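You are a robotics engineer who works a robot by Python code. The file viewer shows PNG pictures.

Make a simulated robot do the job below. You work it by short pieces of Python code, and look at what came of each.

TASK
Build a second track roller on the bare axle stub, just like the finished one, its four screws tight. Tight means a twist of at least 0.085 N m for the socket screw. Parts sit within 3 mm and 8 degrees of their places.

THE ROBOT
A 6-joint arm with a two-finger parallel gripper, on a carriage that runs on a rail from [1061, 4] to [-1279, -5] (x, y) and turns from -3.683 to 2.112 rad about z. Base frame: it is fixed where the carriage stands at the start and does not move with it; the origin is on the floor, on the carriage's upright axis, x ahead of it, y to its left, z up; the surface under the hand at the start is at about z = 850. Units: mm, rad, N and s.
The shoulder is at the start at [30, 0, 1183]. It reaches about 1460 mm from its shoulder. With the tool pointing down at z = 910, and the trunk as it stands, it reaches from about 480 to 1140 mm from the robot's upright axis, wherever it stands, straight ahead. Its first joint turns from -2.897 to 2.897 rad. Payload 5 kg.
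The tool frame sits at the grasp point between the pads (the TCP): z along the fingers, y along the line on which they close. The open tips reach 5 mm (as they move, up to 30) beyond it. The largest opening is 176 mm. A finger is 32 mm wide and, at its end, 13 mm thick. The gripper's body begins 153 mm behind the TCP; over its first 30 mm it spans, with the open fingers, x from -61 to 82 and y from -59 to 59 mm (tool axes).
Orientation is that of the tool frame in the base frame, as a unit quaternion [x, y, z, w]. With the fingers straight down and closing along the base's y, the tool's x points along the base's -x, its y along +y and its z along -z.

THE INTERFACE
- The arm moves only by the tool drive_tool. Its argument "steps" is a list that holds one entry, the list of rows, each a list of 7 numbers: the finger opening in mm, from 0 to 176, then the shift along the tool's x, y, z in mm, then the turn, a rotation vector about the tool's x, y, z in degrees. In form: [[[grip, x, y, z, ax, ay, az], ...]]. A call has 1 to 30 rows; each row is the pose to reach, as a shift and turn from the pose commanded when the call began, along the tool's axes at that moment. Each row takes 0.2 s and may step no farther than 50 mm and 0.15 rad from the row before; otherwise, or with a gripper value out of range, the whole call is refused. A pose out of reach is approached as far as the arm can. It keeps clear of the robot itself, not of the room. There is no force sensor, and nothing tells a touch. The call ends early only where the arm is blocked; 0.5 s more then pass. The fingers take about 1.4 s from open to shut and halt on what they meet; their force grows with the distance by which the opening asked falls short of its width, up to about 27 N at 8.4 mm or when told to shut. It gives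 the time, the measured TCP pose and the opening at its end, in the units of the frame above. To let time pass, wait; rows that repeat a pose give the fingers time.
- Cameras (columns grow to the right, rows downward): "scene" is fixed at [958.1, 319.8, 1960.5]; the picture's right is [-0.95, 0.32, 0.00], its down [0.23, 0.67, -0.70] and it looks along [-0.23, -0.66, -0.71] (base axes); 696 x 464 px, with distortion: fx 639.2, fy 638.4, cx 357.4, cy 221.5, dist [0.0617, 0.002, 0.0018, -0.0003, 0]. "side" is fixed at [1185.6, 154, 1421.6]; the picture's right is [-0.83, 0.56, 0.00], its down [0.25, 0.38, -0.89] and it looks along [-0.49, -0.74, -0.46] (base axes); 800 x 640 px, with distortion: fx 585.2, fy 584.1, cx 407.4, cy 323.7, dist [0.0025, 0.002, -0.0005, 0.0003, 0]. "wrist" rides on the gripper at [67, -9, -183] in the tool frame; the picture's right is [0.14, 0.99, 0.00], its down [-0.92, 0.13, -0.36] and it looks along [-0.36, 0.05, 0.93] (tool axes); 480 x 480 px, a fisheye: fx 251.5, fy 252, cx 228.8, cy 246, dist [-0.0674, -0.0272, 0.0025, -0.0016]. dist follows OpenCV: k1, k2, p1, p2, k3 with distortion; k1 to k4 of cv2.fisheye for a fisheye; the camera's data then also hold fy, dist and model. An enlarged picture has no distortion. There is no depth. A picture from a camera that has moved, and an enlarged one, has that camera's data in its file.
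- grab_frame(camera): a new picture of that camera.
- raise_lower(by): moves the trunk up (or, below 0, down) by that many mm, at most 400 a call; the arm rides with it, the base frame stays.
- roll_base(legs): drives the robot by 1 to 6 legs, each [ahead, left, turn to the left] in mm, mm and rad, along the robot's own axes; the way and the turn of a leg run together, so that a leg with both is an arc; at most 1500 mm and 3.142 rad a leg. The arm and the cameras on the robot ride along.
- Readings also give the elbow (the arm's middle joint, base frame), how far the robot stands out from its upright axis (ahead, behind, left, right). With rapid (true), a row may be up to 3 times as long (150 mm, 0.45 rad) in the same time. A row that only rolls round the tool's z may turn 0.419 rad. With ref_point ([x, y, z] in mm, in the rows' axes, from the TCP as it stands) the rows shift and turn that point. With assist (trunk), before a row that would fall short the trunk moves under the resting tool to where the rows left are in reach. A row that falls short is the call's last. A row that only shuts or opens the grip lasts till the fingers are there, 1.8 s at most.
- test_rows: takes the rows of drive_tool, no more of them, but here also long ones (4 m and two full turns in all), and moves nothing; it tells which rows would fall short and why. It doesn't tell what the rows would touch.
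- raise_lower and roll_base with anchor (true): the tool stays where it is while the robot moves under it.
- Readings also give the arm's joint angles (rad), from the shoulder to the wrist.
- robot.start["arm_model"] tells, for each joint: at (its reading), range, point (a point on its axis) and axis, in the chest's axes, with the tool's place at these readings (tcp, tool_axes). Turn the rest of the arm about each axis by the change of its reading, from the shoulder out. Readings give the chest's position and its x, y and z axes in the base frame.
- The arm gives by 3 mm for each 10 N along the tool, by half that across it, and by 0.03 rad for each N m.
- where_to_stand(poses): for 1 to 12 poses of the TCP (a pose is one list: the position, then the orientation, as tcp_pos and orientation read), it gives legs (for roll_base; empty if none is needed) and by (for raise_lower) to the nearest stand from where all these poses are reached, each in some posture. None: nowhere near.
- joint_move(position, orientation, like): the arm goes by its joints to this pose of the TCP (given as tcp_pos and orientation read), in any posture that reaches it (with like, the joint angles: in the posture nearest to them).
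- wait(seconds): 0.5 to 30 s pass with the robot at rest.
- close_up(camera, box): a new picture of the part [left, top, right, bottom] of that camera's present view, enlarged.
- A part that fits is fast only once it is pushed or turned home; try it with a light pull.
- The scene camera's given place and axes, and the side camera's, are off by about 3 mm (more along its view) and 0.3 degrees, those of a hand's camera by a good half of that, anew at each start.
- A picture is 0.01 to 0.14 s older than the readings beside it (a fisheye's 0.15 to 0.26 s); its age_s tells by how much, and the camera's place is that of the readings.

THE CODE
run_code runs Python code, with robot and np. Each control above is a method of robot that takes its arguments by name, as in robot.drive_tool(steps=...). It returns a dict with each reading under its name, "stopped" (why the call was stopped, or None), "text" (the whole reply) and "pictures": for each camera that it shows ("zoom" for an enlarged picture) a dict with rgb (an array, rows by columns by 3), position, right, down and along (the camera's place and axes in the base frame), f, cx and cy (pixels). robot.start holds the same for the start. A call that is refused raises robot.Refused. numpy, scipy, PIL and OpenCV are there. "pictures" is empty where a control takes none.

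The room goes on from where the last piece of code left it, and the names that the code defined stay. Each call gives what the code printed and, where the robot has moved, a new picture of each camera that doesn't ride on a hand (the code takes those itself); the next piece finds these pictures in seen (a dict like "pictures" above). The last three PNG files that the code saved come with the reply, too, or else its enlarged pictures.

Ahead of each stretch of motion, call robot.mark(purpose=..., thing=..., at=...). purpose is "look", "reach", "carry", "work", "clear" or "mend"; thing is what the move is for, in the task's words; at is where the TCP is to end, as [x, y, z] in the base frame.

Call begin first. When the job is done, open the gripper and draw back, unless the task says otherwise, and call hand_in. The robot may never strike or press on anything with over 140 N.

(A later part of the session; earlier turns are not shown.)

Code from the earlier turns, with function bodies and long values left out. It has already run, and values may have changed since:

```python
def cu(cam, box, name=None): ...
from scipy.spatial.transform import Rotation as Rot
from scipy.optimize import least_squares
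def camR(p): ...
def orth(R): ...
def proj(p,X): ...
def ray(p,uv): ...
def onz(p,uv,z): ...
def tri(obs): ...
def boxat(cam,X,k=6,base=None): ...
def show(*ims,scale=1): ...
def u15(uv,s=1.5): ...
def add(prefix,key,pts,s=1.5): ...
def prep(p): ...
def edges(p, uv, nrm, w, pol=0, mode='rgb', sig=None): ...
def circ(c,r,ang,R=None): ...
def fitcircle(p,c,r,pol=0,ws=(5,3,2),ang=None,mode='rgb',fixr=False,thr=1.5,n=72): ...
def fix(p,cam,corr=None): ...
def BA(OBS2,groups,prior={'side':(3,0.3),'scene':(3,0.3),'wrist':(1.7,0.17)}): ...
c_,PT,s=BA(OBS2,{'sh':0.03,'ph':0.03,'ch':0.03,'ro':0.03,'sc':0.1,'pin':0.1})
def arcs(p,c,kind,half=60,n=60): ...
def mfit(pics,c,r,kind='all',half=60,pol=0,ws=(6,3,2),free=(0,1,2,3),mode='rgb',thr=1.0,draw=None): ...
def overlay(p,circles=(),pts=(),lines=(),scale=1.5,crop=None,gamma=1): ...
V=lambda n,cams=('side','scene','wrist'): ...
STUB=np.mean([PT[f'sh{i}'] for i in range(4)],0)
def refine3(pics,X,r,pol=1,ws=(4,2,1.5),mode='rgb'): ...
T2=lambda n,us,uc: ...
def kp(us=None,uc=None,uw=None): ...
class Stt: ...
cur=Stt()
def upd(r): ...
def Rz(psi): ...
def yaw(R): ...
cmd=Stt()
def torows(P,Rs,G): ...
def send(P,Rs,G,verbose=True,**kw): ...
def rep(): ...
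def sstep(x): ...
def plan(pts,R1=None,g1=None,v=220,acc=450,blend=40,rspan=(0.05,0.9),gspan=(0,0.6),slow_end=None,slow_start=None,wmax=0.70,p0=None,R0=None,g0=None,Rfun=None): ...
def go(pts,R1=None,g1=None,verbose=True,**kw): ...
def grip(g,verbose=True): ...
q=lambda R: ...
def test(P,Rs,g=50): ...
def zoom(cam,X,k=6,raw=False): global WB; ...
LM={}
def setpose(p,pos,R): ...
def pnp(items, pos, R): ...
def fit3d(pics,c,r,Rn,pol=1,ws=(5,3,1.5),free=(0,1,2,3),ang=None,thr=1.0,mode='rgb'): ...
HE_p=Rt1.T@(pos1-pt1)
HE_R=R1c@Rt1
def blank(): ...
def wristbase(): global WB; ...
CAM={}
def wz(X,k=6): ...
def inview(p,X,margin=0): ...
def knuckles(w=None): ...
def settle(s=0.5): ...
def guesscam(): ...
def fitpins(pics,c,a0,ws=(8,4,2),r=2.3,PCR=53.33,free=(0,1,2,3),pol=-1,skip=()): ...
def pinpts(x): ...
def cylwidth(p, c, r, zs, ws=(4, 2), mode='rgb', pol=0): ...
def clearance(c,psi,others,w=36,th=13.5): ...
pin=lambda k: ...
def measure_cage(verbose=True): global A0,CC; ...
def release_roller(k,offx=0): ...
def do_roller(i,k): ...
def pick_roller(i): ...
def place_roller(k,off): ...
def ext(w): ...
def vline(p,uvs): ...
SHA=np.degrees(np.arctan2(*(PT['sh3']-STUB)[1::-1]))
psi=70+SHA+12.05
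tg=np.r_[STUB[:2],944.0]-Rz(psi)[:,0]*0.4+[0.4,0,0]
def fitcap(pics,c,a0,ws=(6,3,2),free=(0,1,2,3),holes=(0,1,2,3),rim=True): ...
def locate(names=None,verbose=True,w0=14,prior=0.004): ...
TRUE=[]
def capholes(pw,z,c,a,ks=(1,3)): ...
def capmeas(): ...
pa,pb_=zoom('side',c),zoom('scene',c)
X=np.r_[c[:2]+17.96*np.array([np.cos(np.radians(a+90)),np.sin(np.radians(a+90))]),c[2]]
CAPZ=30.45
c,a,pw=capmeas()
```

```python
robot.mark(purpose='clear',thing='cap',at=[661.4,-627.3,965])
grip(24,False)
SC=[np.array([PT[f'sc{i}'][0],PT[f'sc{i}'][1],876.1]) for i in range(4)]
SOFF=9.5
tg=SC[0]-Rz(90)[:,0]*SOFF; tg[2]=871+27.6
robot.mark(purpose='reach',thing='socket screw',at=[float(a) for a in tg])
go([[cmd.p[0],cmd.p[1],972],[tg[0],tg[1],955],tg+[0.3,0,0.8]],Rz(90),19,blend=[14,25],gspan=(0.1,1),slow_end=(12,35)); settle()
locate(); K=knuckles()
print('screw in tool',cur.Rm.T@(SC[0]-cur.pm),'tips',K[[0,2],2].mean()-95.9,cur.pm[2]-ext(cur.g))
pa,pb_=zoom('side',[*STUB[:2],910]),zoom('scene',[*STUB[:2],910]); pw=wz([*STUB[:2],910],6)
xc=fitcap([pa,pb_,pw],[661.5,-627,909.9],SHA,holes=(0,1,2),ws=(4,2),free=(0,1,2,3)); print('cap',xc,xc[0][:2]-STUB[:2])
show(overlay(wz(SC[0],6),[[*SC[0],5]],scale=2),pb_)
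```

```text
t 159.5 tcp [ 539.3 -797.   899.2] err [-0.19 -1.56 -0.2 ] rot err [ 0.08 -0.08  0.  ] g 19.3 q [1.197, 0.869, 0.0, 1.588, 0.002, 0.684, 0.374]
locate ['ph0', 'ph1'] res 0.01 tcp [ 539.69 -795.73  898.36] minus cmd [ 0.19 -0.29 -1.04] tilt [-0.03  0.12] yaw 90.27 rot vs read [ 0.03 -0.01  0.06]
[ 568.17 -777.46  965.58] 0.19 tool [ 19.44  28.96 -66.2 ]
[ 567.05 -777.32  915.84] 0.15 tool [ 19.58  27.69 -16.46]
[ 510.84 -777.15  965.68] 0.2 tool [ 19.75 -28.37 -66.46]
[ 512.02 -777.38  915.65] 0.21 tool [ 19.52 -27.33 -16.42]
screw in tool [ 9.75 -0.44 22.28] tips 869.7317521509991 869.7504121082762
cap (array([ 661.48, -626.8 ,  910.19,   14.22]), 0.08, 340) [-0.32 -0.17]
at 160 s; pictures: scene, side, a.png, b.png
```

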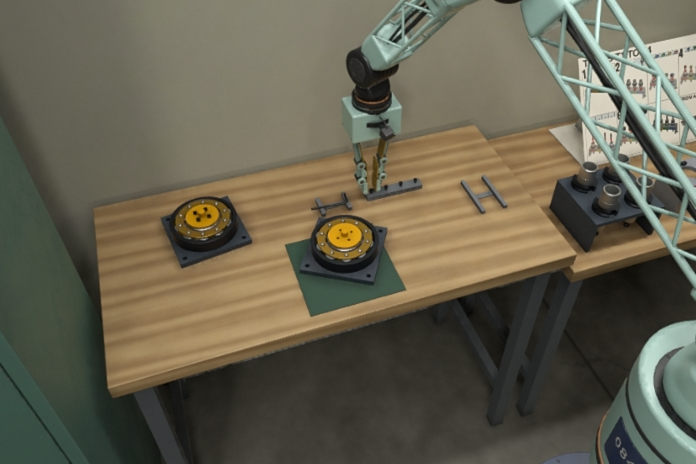

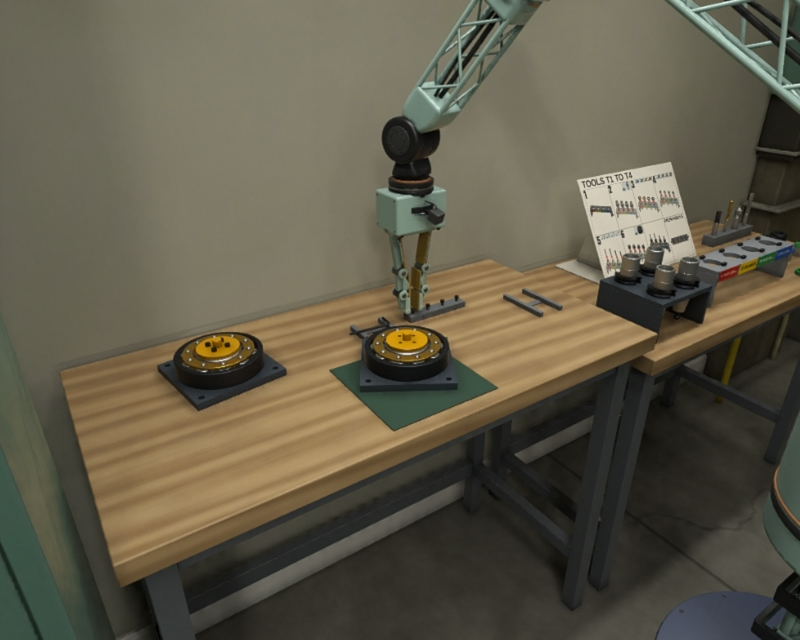

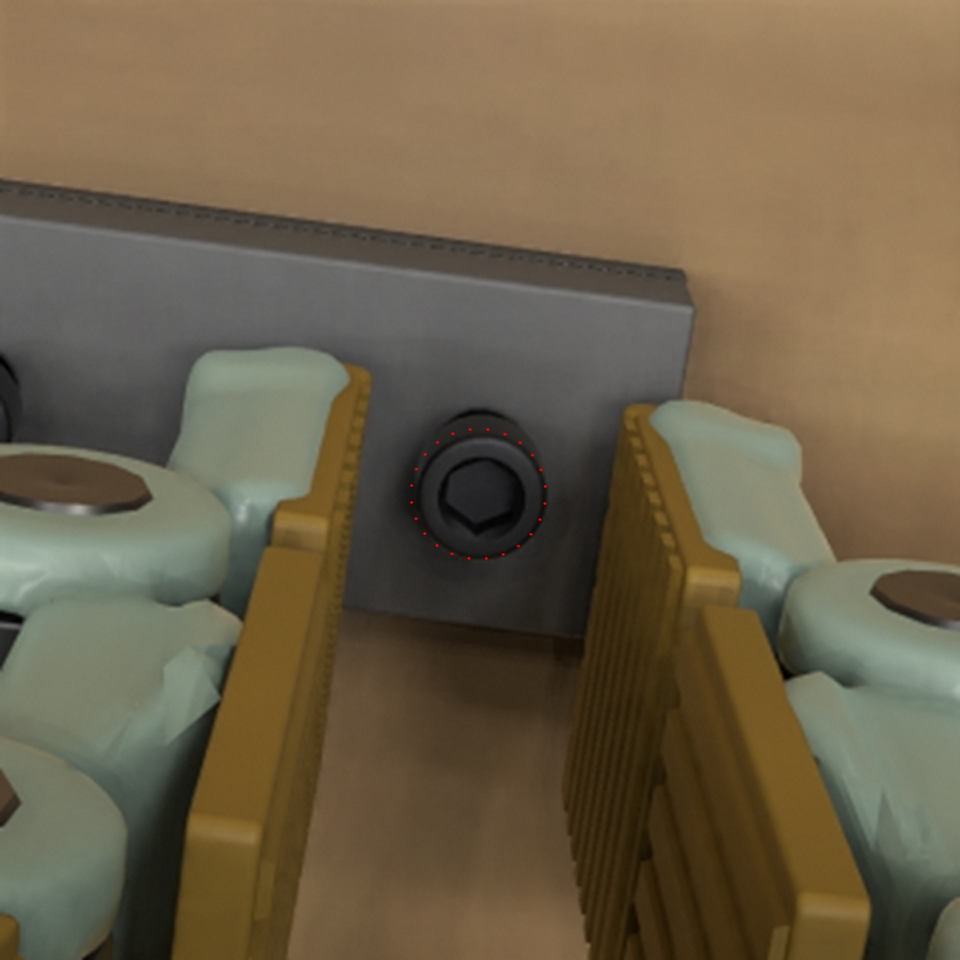

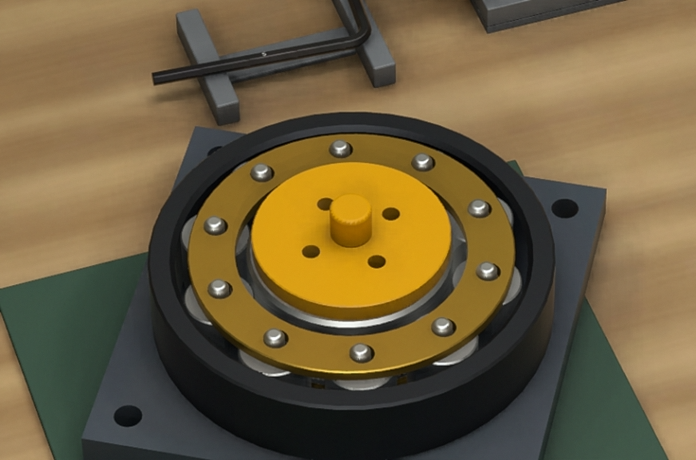

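```python
grip(0); assert 7<cur.g<12
HOLE=[PT['sh0'],PT['sh1'],PT['sh2'],PT['sh3']]; CAPOFF=np.array([-0.3,-0.25,0])
psi=103.9
tg=HOLE[0]+CAPOFF*0.5-Rz(psi)[:,0]*9.75+[0.2,0,0]; tg[2]=959.5
robot.mark(purpose='carry',thing='socket screw',at=[float(tg[0]),float(tg[1]),946])
go([[cmd.p[0],cmd.p[1],972],[tg[0],tg[1],975],tg],Rz(psi),v=180,blend=[30,12],rspan=(0.15,0.85),slow_start=(14,35),slow_end=(6,20)); settle()
locate(); gx=cur.pm+cur.Rm@[9.75,0,22.3]
pw=wz(gx-[0,0,10],6); pa,pb_=zoom('side',gx),zoom('scene',gx)
show(overlay(pw,[[*gx,5]],scale=2,gamma=0.7),overlay(pa,[[*gx,5],[*(gx-[0,0,22]),3]],scale=4,crop=(gx-[0,0,12],400,300),gamma=0.7),overlay(pb_,[[*gx,5],[*(gx-[0,0,22]),3]],scale=4,crop=(gx-[0,0,12],400,300),gamma=0.7))
```

```text
t 160.7 tcp [ 539.4 -796.9  899.4] err [-0.09 -1.46  0.  ] rot err [ 0.   -0.16  0.  ] g 8.4 q [1.196, 0.869, 0.0, 1.59, 0.002, 0.682, 0.374]
t 164.0 tcp [ 668.7 -653.5  957.7] err [ 0.21  0.16 -1.8 ] rot err [0.07 0.09 0.07] g 8.4 q [0.976, 0.733, 0.0, 1.749, -0.002, 0.661, 0.354]
locate ['ph1', 'ph2', 'ph3'] res 0.04 tcp [ 668.76 -653.59  957.9 ] minus cmd [ 0.27  0.07 -1.6 ] tilt [-0.14  0.21] yaw 104.16 rot vs read [ 0.08 -0.21  0.19]
at 164 s; pictures: scene, side, a.png, b.png, c.png
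```

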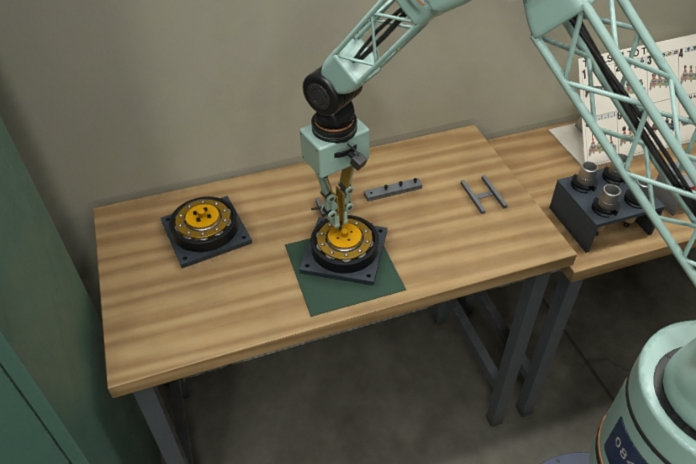

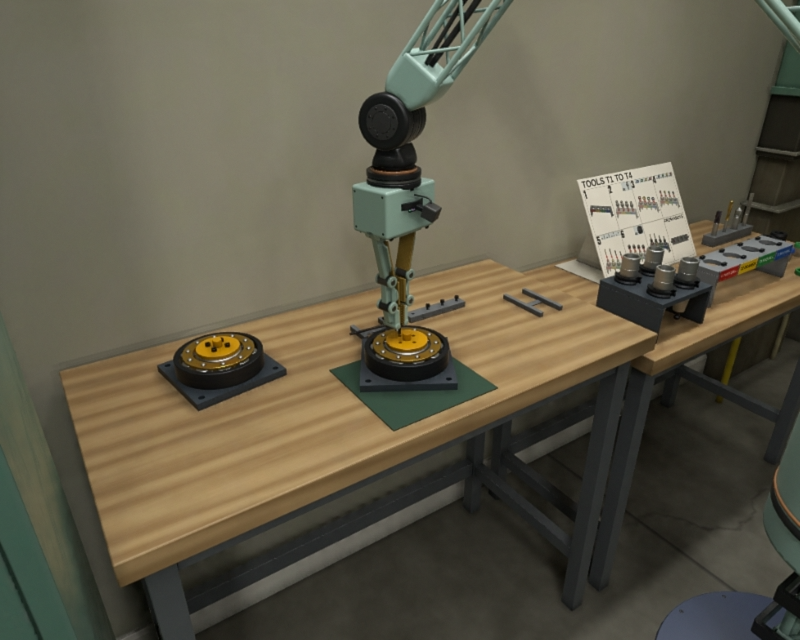

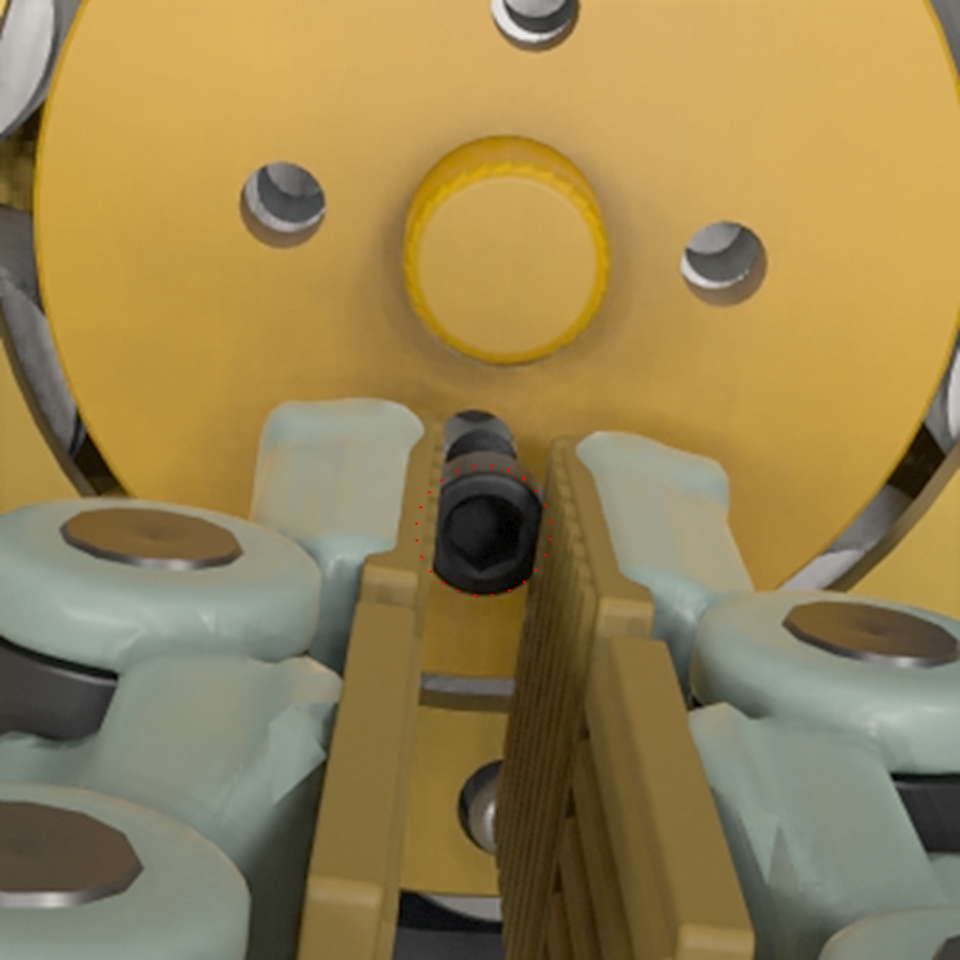

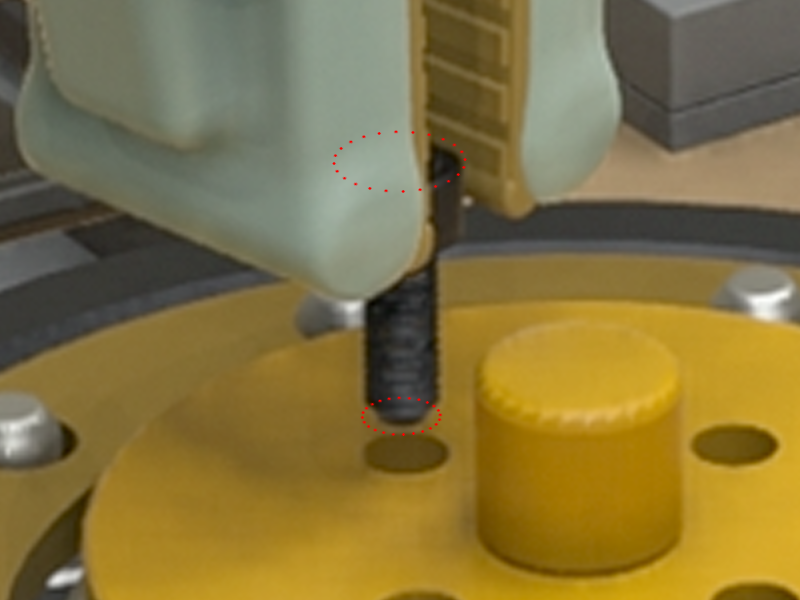

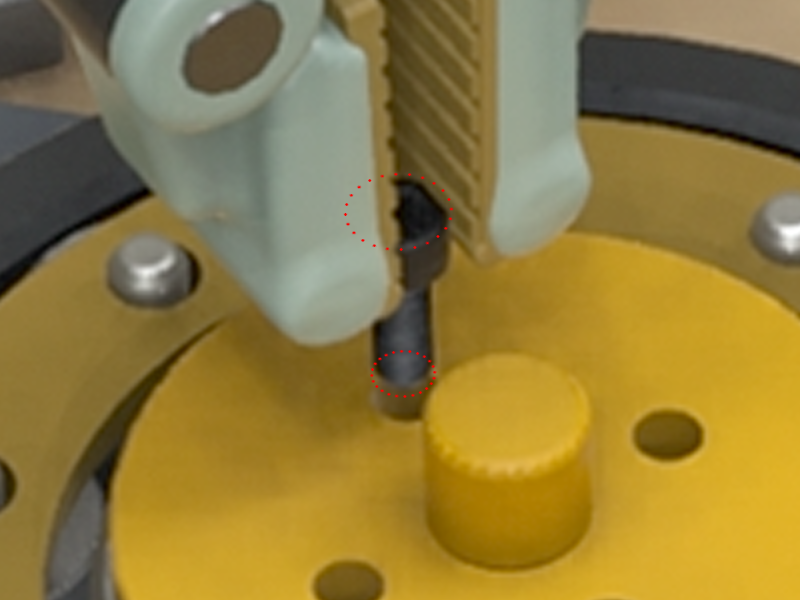

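```python
def hexpts(c,a,af,n=7,inset=0.18):
    Rv=af/np.sqrt(3); V_=[np.array(c)+Rv*np.array([np.cos(np.radians(a+60*k)),np.sin(np.radians(a+60*k)),0]) for k in range(7)]
    P=[];N=[]
    for k in range(6):
        for t in np.linspace(inset,1-inset,n):
            P.append(V_[k]*(1-t)+V_[k+1]*t); N.append([np.cos(np.radians(a+30+60*k)),np.sin(np.radians(a+30+60*k)),0])
    return np.array(P),np.array(N),V_
def screwview(gx):
    pw=wz(gx,6); pa,pb_=zoom('side',gx),zoom('scene',gx)
    return pw,pa,pb_
p0=cmd.p+[-0.3,0,0]
go([p0+[0,0,-1],p0+[0,0,-6]],v=10,blend=1,verbose=False); settle()
locate(); gx=cur.pm+cur.Rm@[9.75,0,22.3]; print(gx)
pw,pa,pb_=screwview(gx)
show(overlay(pw,[[*gx,5]],scale=4,gamma=0.7,crop=(gx,300,300)),overlay(pa,[[*gx,5],[*(gx-[0,0,22]),3]],scale=4,crop=(gx-[0,0,12],400,300),gamma=0.7))
```

```text
locate ['ph1', 'ph2', 'ph3'] res 0.08 tcp [ 668.15 -653.84  951.78] minus cmd [-0.04 -0.19 -1.72] tilt [-0.29  0.02] yaw 104.16 rot vs read [ 0.18 -0.04  0.05]
[ 665.65 -644.38  929.49]
at 166 s; pictures: scene, side, a.png, b.png
```

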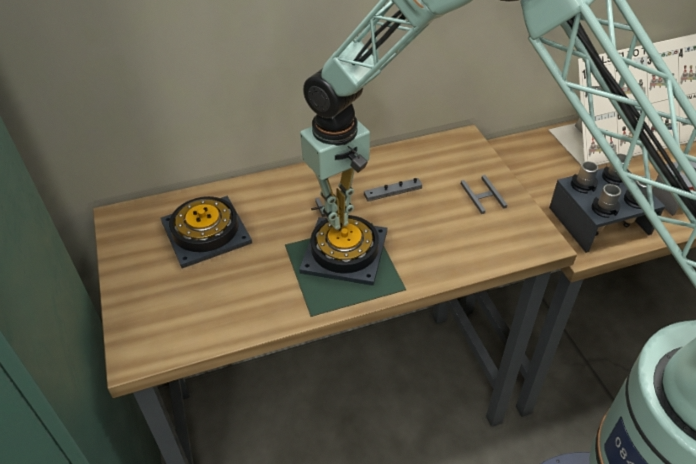

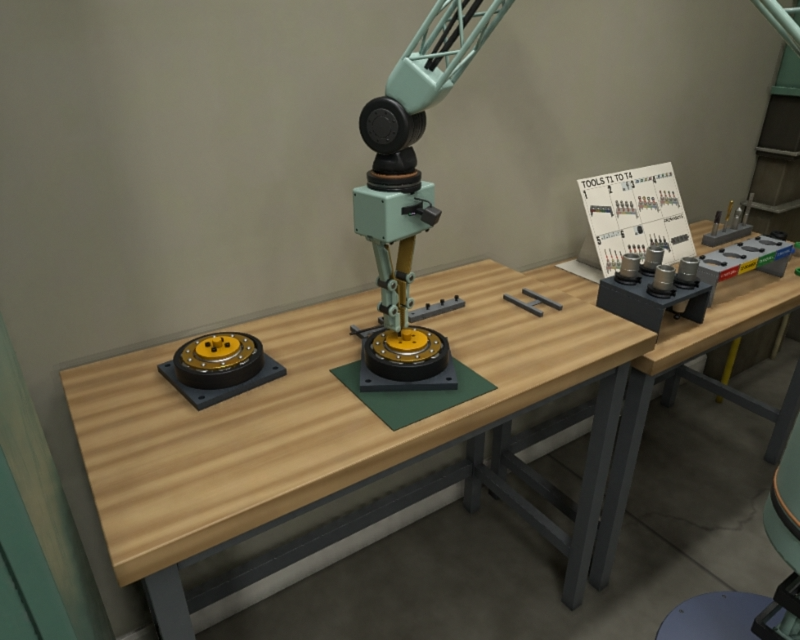

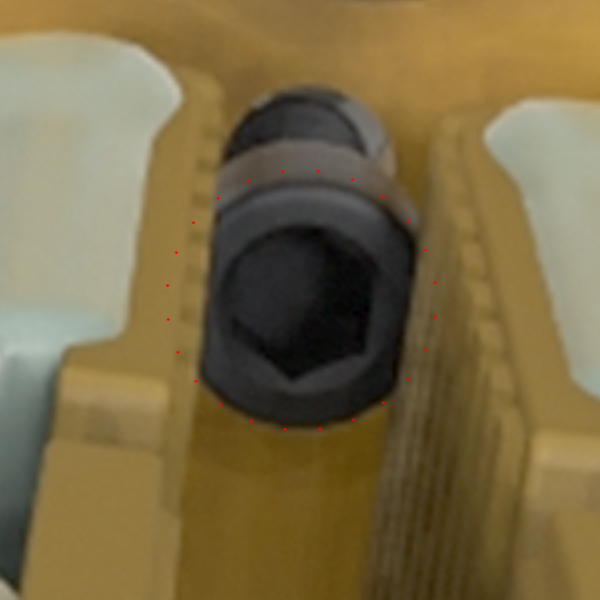

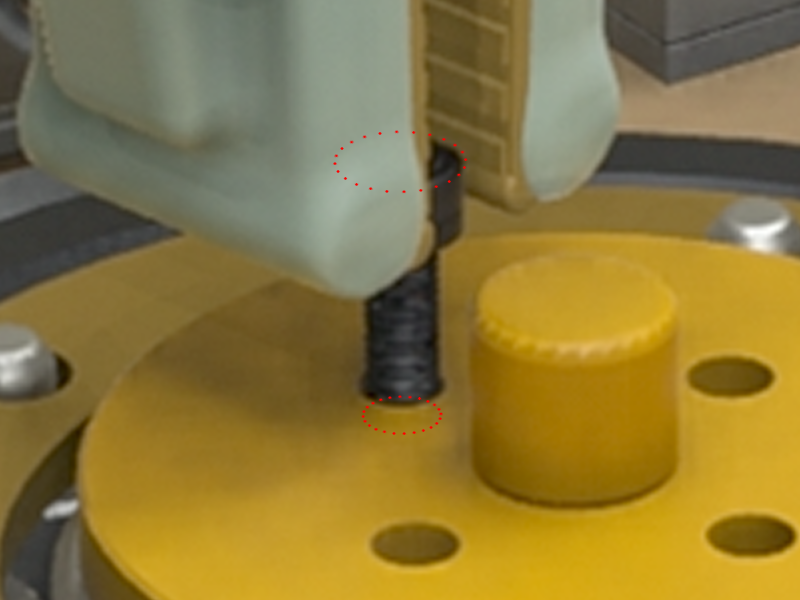

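```python
p0=cmd.p+[0.3,0.2,0]
go([p0+[0,0,-2],p0+[0,0,-8.4]],v=8,blend=1,verbose=False); settle(); rep()
locate(); gx=cur.pm+cur.Rm@[9.75,0,22.3]; print(gx)
pw,pa,pb_=screwview(gx)
show(overlay(pw,[[*gx,5]],scale=4,gamma=0.7,crop=(gx,300,300)),overlay(pa,[[*gx,5],[*(gx-[0,0,6]),5]],scale=4,crop=(gx-[0,0,5],400,300),gamma=0.7))
```

```text
t 168.2 tcp [ 667.4 -654.2  943.4] err [-1.09 -0.74 -1.7 ] rot err [0.16 0.02 0.07] g 8.4 q [0.976, 0.749, 0.0, 1.754, -0.002, 0.642, 0.354]
locate ['ph1', 'ph2', 'ph3'] res 0.13 tcp [ 668.8  -653.14  943.91] minus cmd [ 0.31  0.31 -1.19] tilt [-0.19 -0.13] yaw 104.12 rot vs read [ 0.33 -0.04 -0.04]
[ 666.35 -643.74  921.6 ]
at 168 s; pictures: scene, side, a.png, b.png
```

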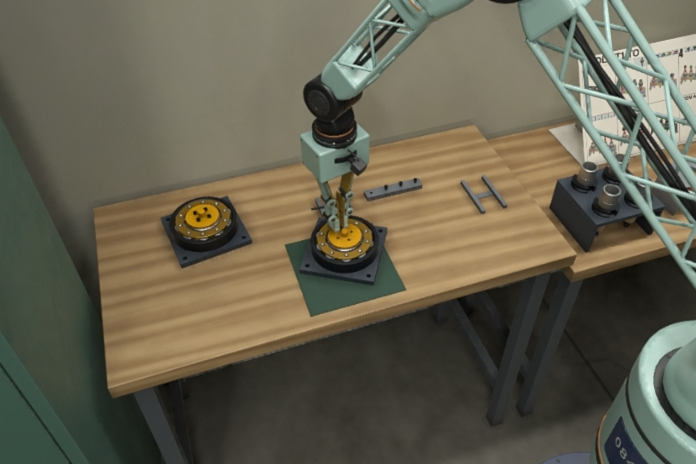

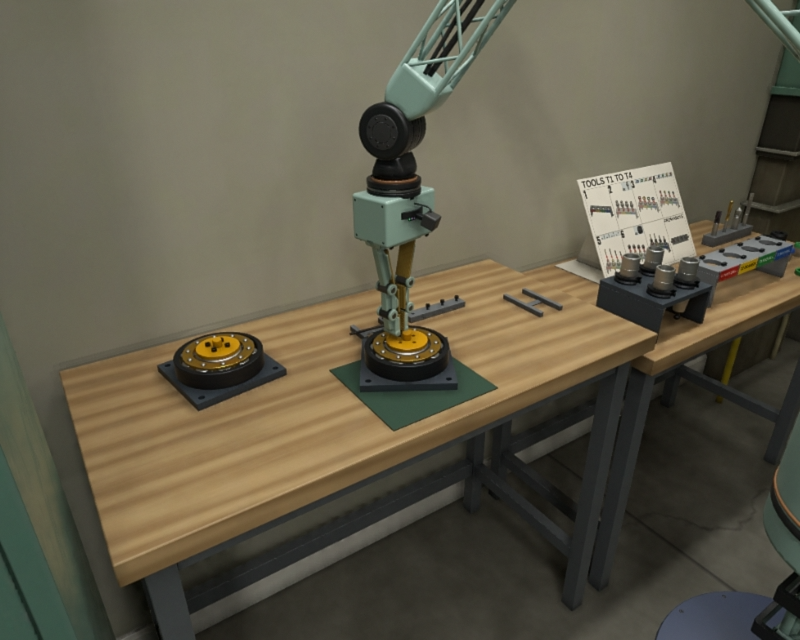

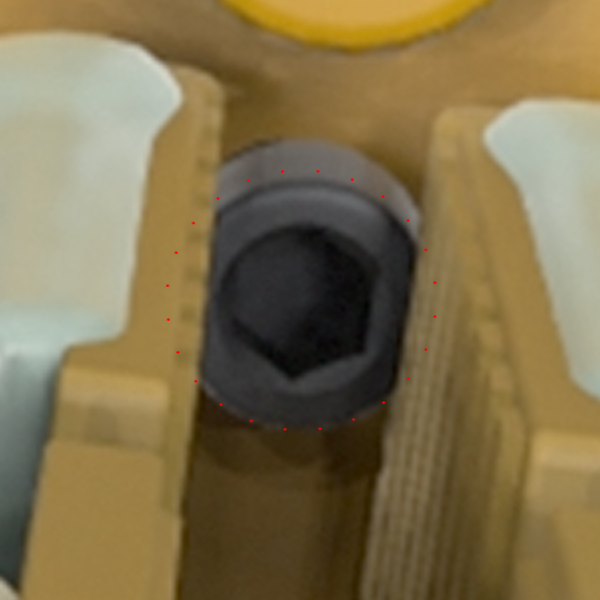

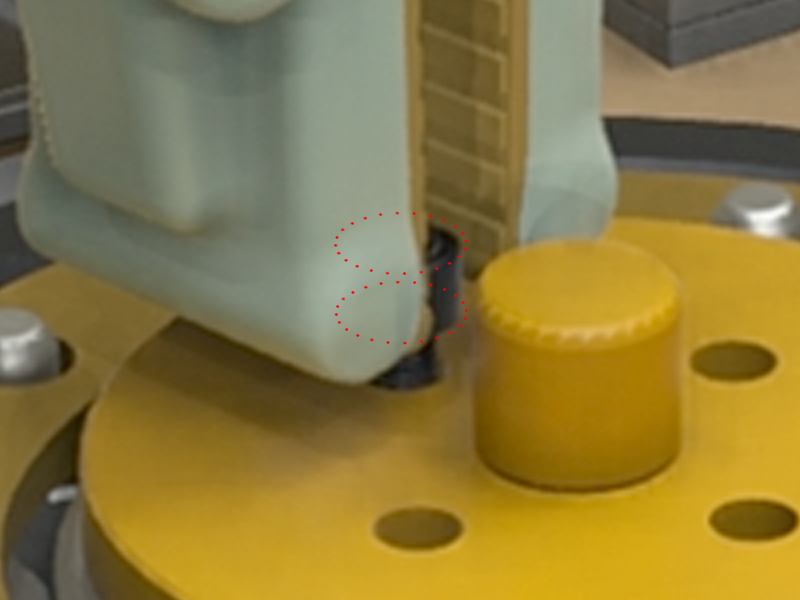

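```python
go([cmd.p+[0,0,-2.2]],v=6,verbose=False); settle(); rep()
locate(); gx=cur.pm+cur.Rm@[9.75,0,22.3]; print(gx)
pw,pa,pb_=screwview(gx)
show(overlay(pw,[[*gx,5]],scale=4,gamma=0.7,crop=(gx,300,300)),overlay(pa,[[*gx,5],[*(gx-[0,0,6]),5]],scale=4,crop=(gx-[0,0,5],400,300),gamma=0.7))
```

```text
t 169.2 tcp [ 667.4 -653.2  942.3] err [-1.09  0.26 -0.6 ] rot err [0.14 0.18 0.07] g 8.4 q [0.976, 0.75, 0.0, 1.754, -0.003, 0.641, 0.354]
locate ['ph1', 'ph2', 'ph3'] res 0.04 tcp [ 668.63 -653.38  942.55] minus cmd [ 0.14  0.08 -0.35] tilt [-0.21  0.07] yaw 104.17 rot vs read [ 0.1  -0.13  0.11]
[ 666.16 -643.89  920.27]
at 169 s; pictures: scene, side, a.png, b.png
```

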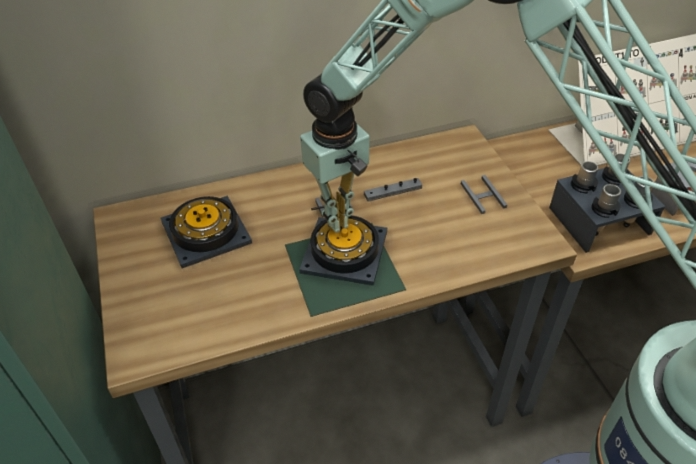

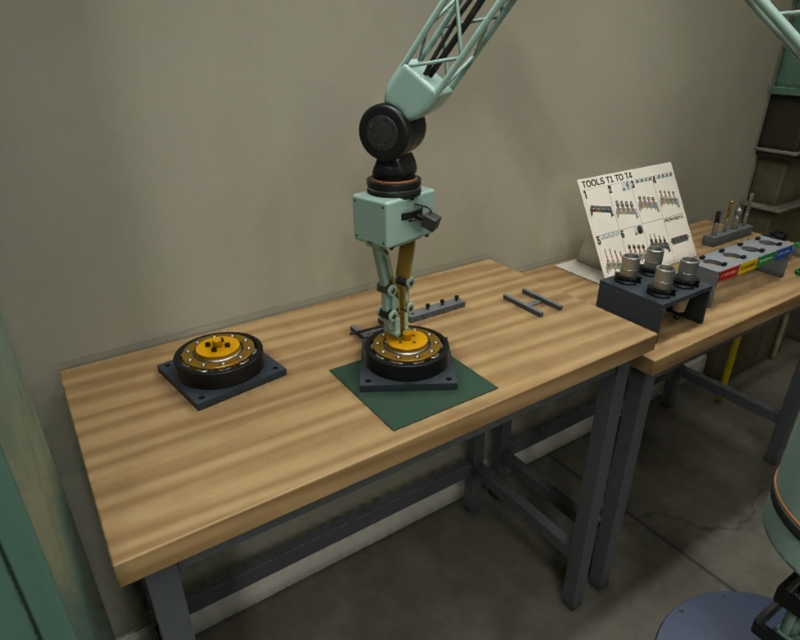

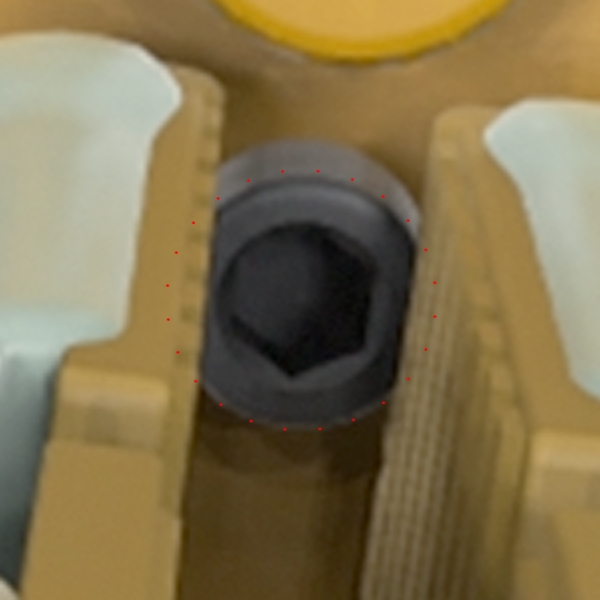

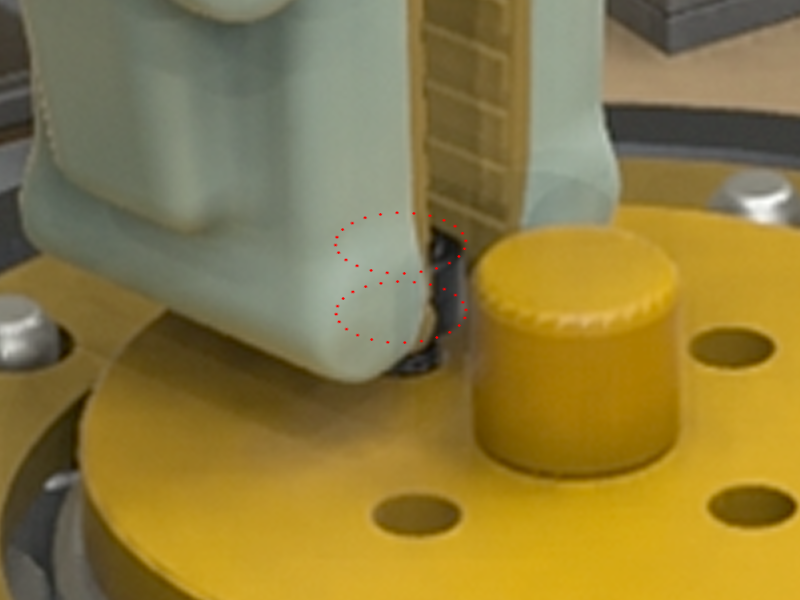

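```python
robot.mark(purpose='clear',thing='socket screw',at=[668.5,-653.5,965])
grip(19); locate()
gx=np.r_[HOLE[0][:2],920]
pw,pa,pb_=screwview(gx)
xs=mfit([pw,pb_],gx,4.5,'all',ws=(6,3,2),mode='log'); print(xs)
show(overlay(pw,[[*gx,5]],scale=4,gamma=0.7,crop=(gx,300,300)),overlay(pa,[[*gx,5],[*(gx-[0,0,6]),5]],scale=4,crop=(gx-[0,0,5],400,300),gamma=0.7),overlay(pb_,[[*gx,5],[*(gx-[0,0,6]),5]],scale=4,crop=(gx-[0,0,5],400,300),gamma=0.7))
```

```text
t 170.0 tcp [ 667.9 -653.   941.4] err [-0.59  0.46 -1.5 ] rot err [0.14 0.18 0.07] g 18.7 q [0.976, 0.752, 0.0, 1.754, -0.003, 0.641, 0.354]
locate ['ph0', 'ph1', 'ph2', 'ph3'] res 0.56 tcp [ 668.7  -653.36  941.33] minus cmd [ 0.21  0.1  -1.57] tilt [-0.27  0.15] yaw 104.17 rot vs read [ 0.17 -0.04  0.07]
(array([ 666.16, -643.92,  920.18,    4.47]), 0.34, 238)
at 170 s; pictures: scene, side, a.png, b.png, c.png
```

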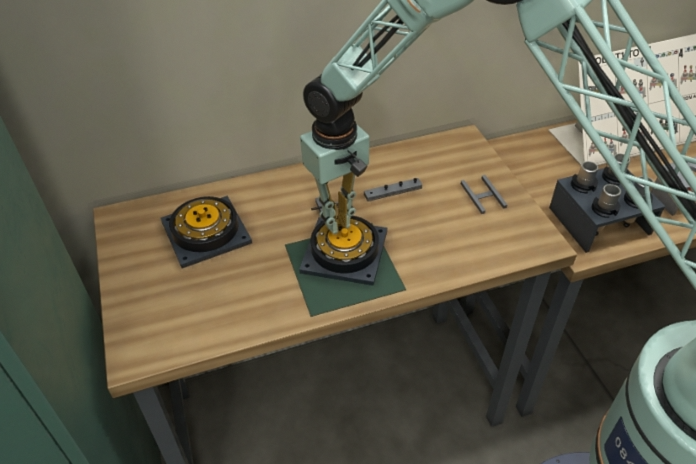

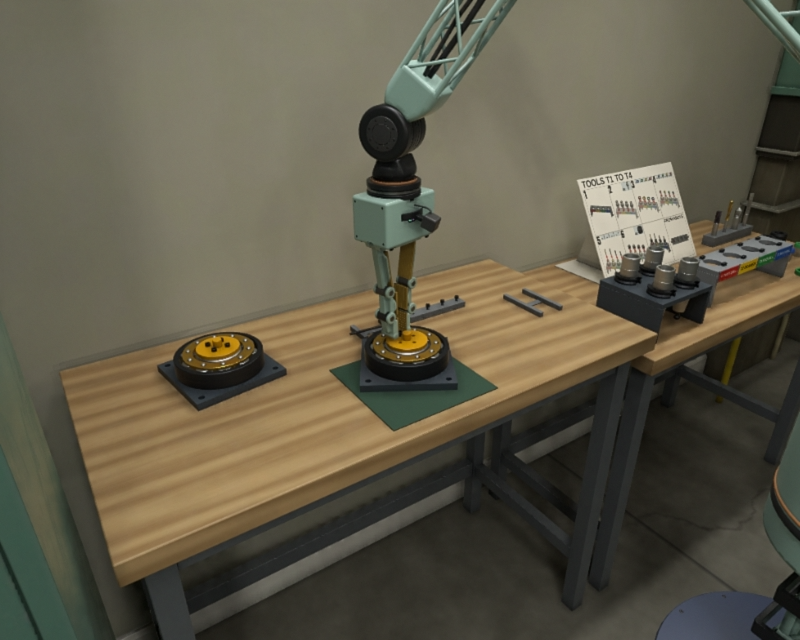

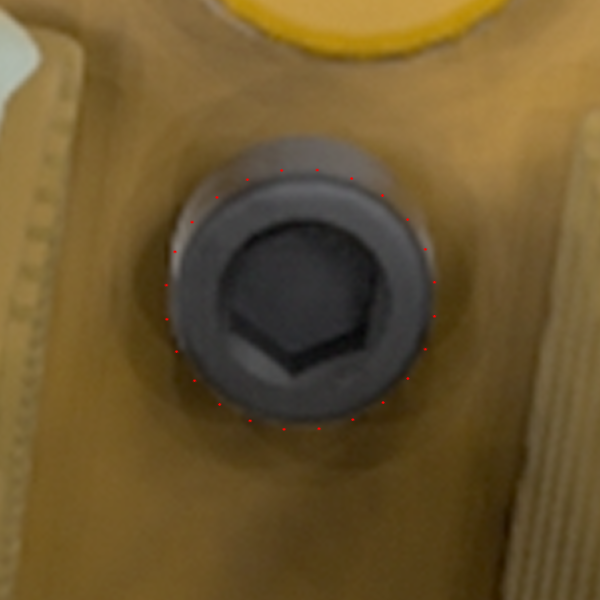

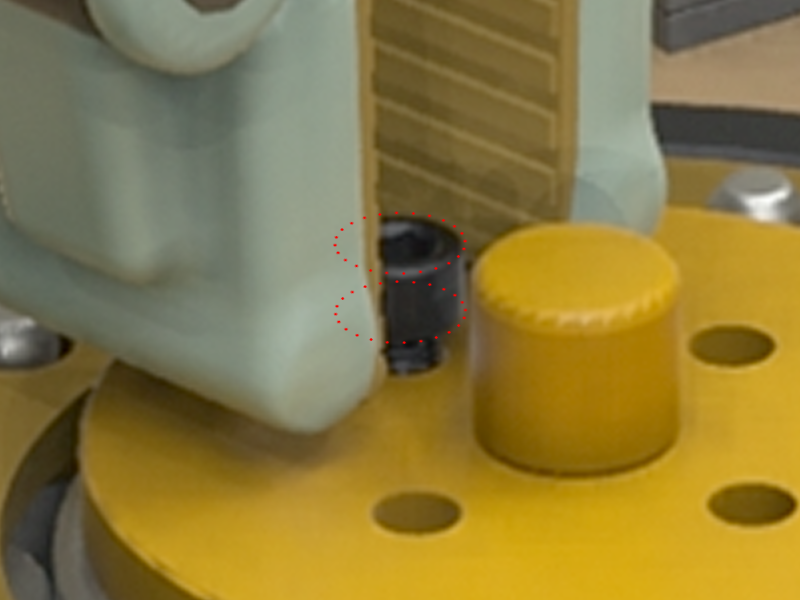

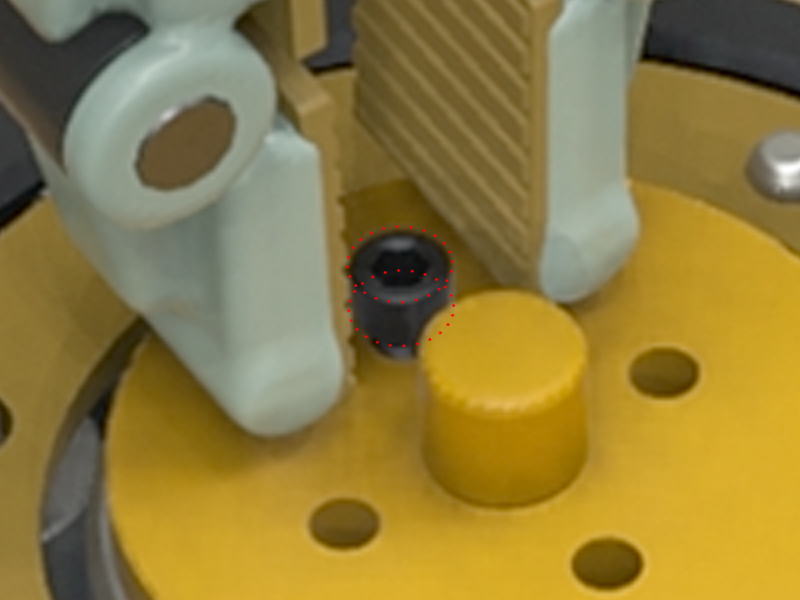

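```python
def locate(names=None,verbose=True,w0=14,prior=0.004):
    CAM.pop(cur.t,None); pos,Rc=guesscam(); wb=setpose(wristbase(),pos,Rc); pics={}
    for n in (names or LM):
        if inview(wb,LM[n][0]): pics[n]=wz(LM[n][0])
    pos0,Rc0=pos.copy(),Rc.copy()
    for it,ws in enumerate(((w0,6,3,2),(4,2),(3,2))):
        items=[];nm=[]
        for n,p in pics.items():
            X,r_,pol=LM[n][:3]; mode=LM[n][3] if len(LM[n])>3 else 'rgb'
            p=setpose(p,pos,Rc); f=fitcircle(p,X,r_,pol,ws=ws,mode=mode)
            if f and f['rms']<0.2 and abs(f['r']-r_)<0.25 and f['n']>58 and (it==0 or np.linalg.norm(f['c']-X)<0.5): items.append((p,X,f['uv'])); nm.append(n)
        if len(items)<1: print('no landmarks'); return None
        def f_(x):
            R2=Rot.from_rotvec(x[3:]).as_matrix()@Rc0
            return np.r_[np.concatenate([(proj(setpose(p,pos0+x[:3],R2),X)[0]-uv)/0.2 for p,X,uv in items]),x[:3]/2.0,x[3:]/prior]
        s=least_squares(f_,np.zeros(6),loss='soft_l1',x_scale=[1,1,1,.005,.005,.005])
        pos=pos0+s.x[:3]; Rc=Rot.from_rotvec(s.x[3:]).as_matrix()@Rc0
    CAM[cur.t]=(pos,Rc); Rt=Rc.T@HE_R; pt=pos-Rt@HE_p
    cur.pm,cur.Rm=pt,Rt; cur.nlm=len(items); cur.items=(nm,items)
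    TRUE.append((cur.t,cmd.p.copy(),cmd.R.copy(),cur.p.copy(),pt,Rt,list(cur.q),len(items)))
    if verbose: print('locate',len(nm),'res %.2f'%(np.abs(s.fun[:-6]).max()*0.2),'tcp',pt,'minus cmd',pt-cmd.p,'tilt',np.degrees(Rt[:2,2]),'yaw %.2f'%yaw(Rt))
    return pt,Rt
locate(['ph1','ph2','ph3'])
pw=wz([*STUB[:2],902],3); pa,pb_=zoom('side',[*STUB[:2],902]),zoom('scene',[*STUB[:2],902])
RC=[]
for k in range(10):
    X=np.array([661.8+53.36*np.cos(np.radians(4.1+36*k)),-625.8+53.36*np.sin(np.radians(4.1+36*k)),901.7])
    f=fitcircle(wz(X),X,4.63,1,ws=(8,4,2),mode='yel')
    if f and f['rms']<0.2 and abs(f['r']-4.63)<0.2: RC.append((k,f['c'])); print(k,f['c']-X,round(f['r'],2),round(f['rms'],2))
fr=least_squares(lambda x:np.concatenate([c[:2]-x[:2]-x[3]*np.array([np.cos(np.radians(x[2]+36*k)),np.sin(np.radians(x[2]+36*k))]) for k,c in RC]),[661.8,-625.8,4.1,53.36]); print(fr.x,np.abs(fr.fun).max())
blank()
```

```text
locate 3 res 0.07 tcp [ 668.84 -653.35  941.3 ] minus cmd [ 0.34  0.1  -1.6 ] tilt [-0.33  0.16] yaw 104.18
0 [ 0.36 -0.19  0.  ] 4.72 0.12
1 [ 0.43 -0.19  0.  ] 4.7 0.12
2 [ 0.35 -0.15  0.  ] 4.54 0.09
3 [ 0.21 -0.13  0.  ] 4.51 0.13
4 [ 0.09 -0.14  0.  ] 4.69 0.13
5 [ 0.22 -0.31  0.  ] 4.73 0.12
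6 [ 0.27 -0.35  0.  ] 4.72 0.11
8 [ 0.34 -0.28  0.  ] 4.75 0.14
[ 662.1  -626.04    4.13   53.47] 0.09744795118636773
at 170 s; pictures: none, as the robot has not moved
```

```python
for k in range(10):
    LM[f'rg{k}']=(np.array([662.05+53.36*np.cos(np.radians(4.13+36*k)),-625.97+53.36*np.sin(np.radians(4.13+36*k)),902.1]),4.68,1,'yel')
def pick_screw(i,side,psi=90):
    tg=SC[i]-Rz(psi)[:,0]*9.6*side; tg[2]=871+27.6+0.8
    robot.mark(purpose='reach',thing='socket screw',at=[float(a) for a in tg])
    go([[cmd.p[0],cmd.p[1],972],[tg[0],tg[1],955],tg],Rz(psi),19,blend=[14,25],rspan=(0.15,0.75),slow_end=(12,35),verbose=False); settle()
    CAM.pop(cur.t,None); pos,Rc=guesscam(); Rt=Rc.T@HE_R; pt=pos-Rt@HE_p
    K=np.array([fit3d([zoom('side',X),zoom('scene',X)],X,5.38,cur.R[:,[1,2,0]],ws=(8,4,2),free=(0,1,2))[0][:3] for X in [cmd.p+cmd.R@[18.1,sy*(cur.g/2+19.3),ext(cur.g)-95.9-0.5] for sy in (1,-1)]])
    ztool=K[:,2].mean()-95.9+ext(cur.g); dz=ztool-876.1
    gx=pt+Rt@[9.6*side,0,dz]; pw=wz(gx,6); f=fitcircle(pw,gx,4.5,0,ws=(10,6,3,2),mode='log',fixr=True)
    off=Rt.T@(f['c']-pt); print('screw',i,'in tool',off,'rms %.2f'%f['rms'],'knuckle z',K[:,2])
    im=overlay(pw,[[*f['c'],4.5]],scale=3,gamma=0.7,crop=(f['c'],200,200))
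    assert abs(off[0]-9.6*side)<1.8 and abs(off[1])<2.5 and 20<dz<24.5
    grip(0,False); assert 7<cur.g<12
    return np.array([off[0],0,dz]),im
def hover_screw(h,psi,off):
    tg=HOLE[h]+CAPOFF*0.5-Rz(psi)[:,0]*off[0]; tg[2]=910+2.5+22+off[2]+1.3
    robot.mark(purpose='carry',thing='socket screw',at=[float(tg[0]),float(tg[1]),float(920.2+off[2])])
    go([[cmd.p[0],cmd.p[1],974],[tg[0],tg[1],976],tg],Rz(psi),v=180,blend=[30,12],rspan=(0.1,0.88),slow_start=(14,35),slow_end=(6,20),verbose=False); settle()
    locate(); gx=cur.pm+cur.Rm@off; tip=gx+cur.Rm[:,2]*22; print('tip',tip,'minus hole',tip-HOLE[h])
    pw,pa,pb_=screwview(gx)
    return gx,tip,[overlay(p,[[*gx,4.5],[*tip,2.2]],scale=4,crop=(gx-[0,0,12],300,300),gamma=0.7) for p in (pw,pa,pb_)]
try:
    off,im=pick_screw(1,1); 
    gx,tip,ims=hover_screw(1,13.9,off); show(im,np.hstack(ims))
except AssertionError as e:
    print('check failed'); blank()
```

```text
screw 1 in tool [ 9.74 -0.29 21.82] rms 0.86 knuckle z [965.34 965.2 ]
locate 9 res 0.76 tcp [ 634.2  -632.69  957.78] minus cmd [-0.56  0.72  0.16] tilt [-0.44  0.18] yaw 14.27
tip [ 643.31 -630.16  913.89] minus hole [-1.06  0.79 12.26]
at 179 s; pictures: scene, side, a.png, b.png
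```

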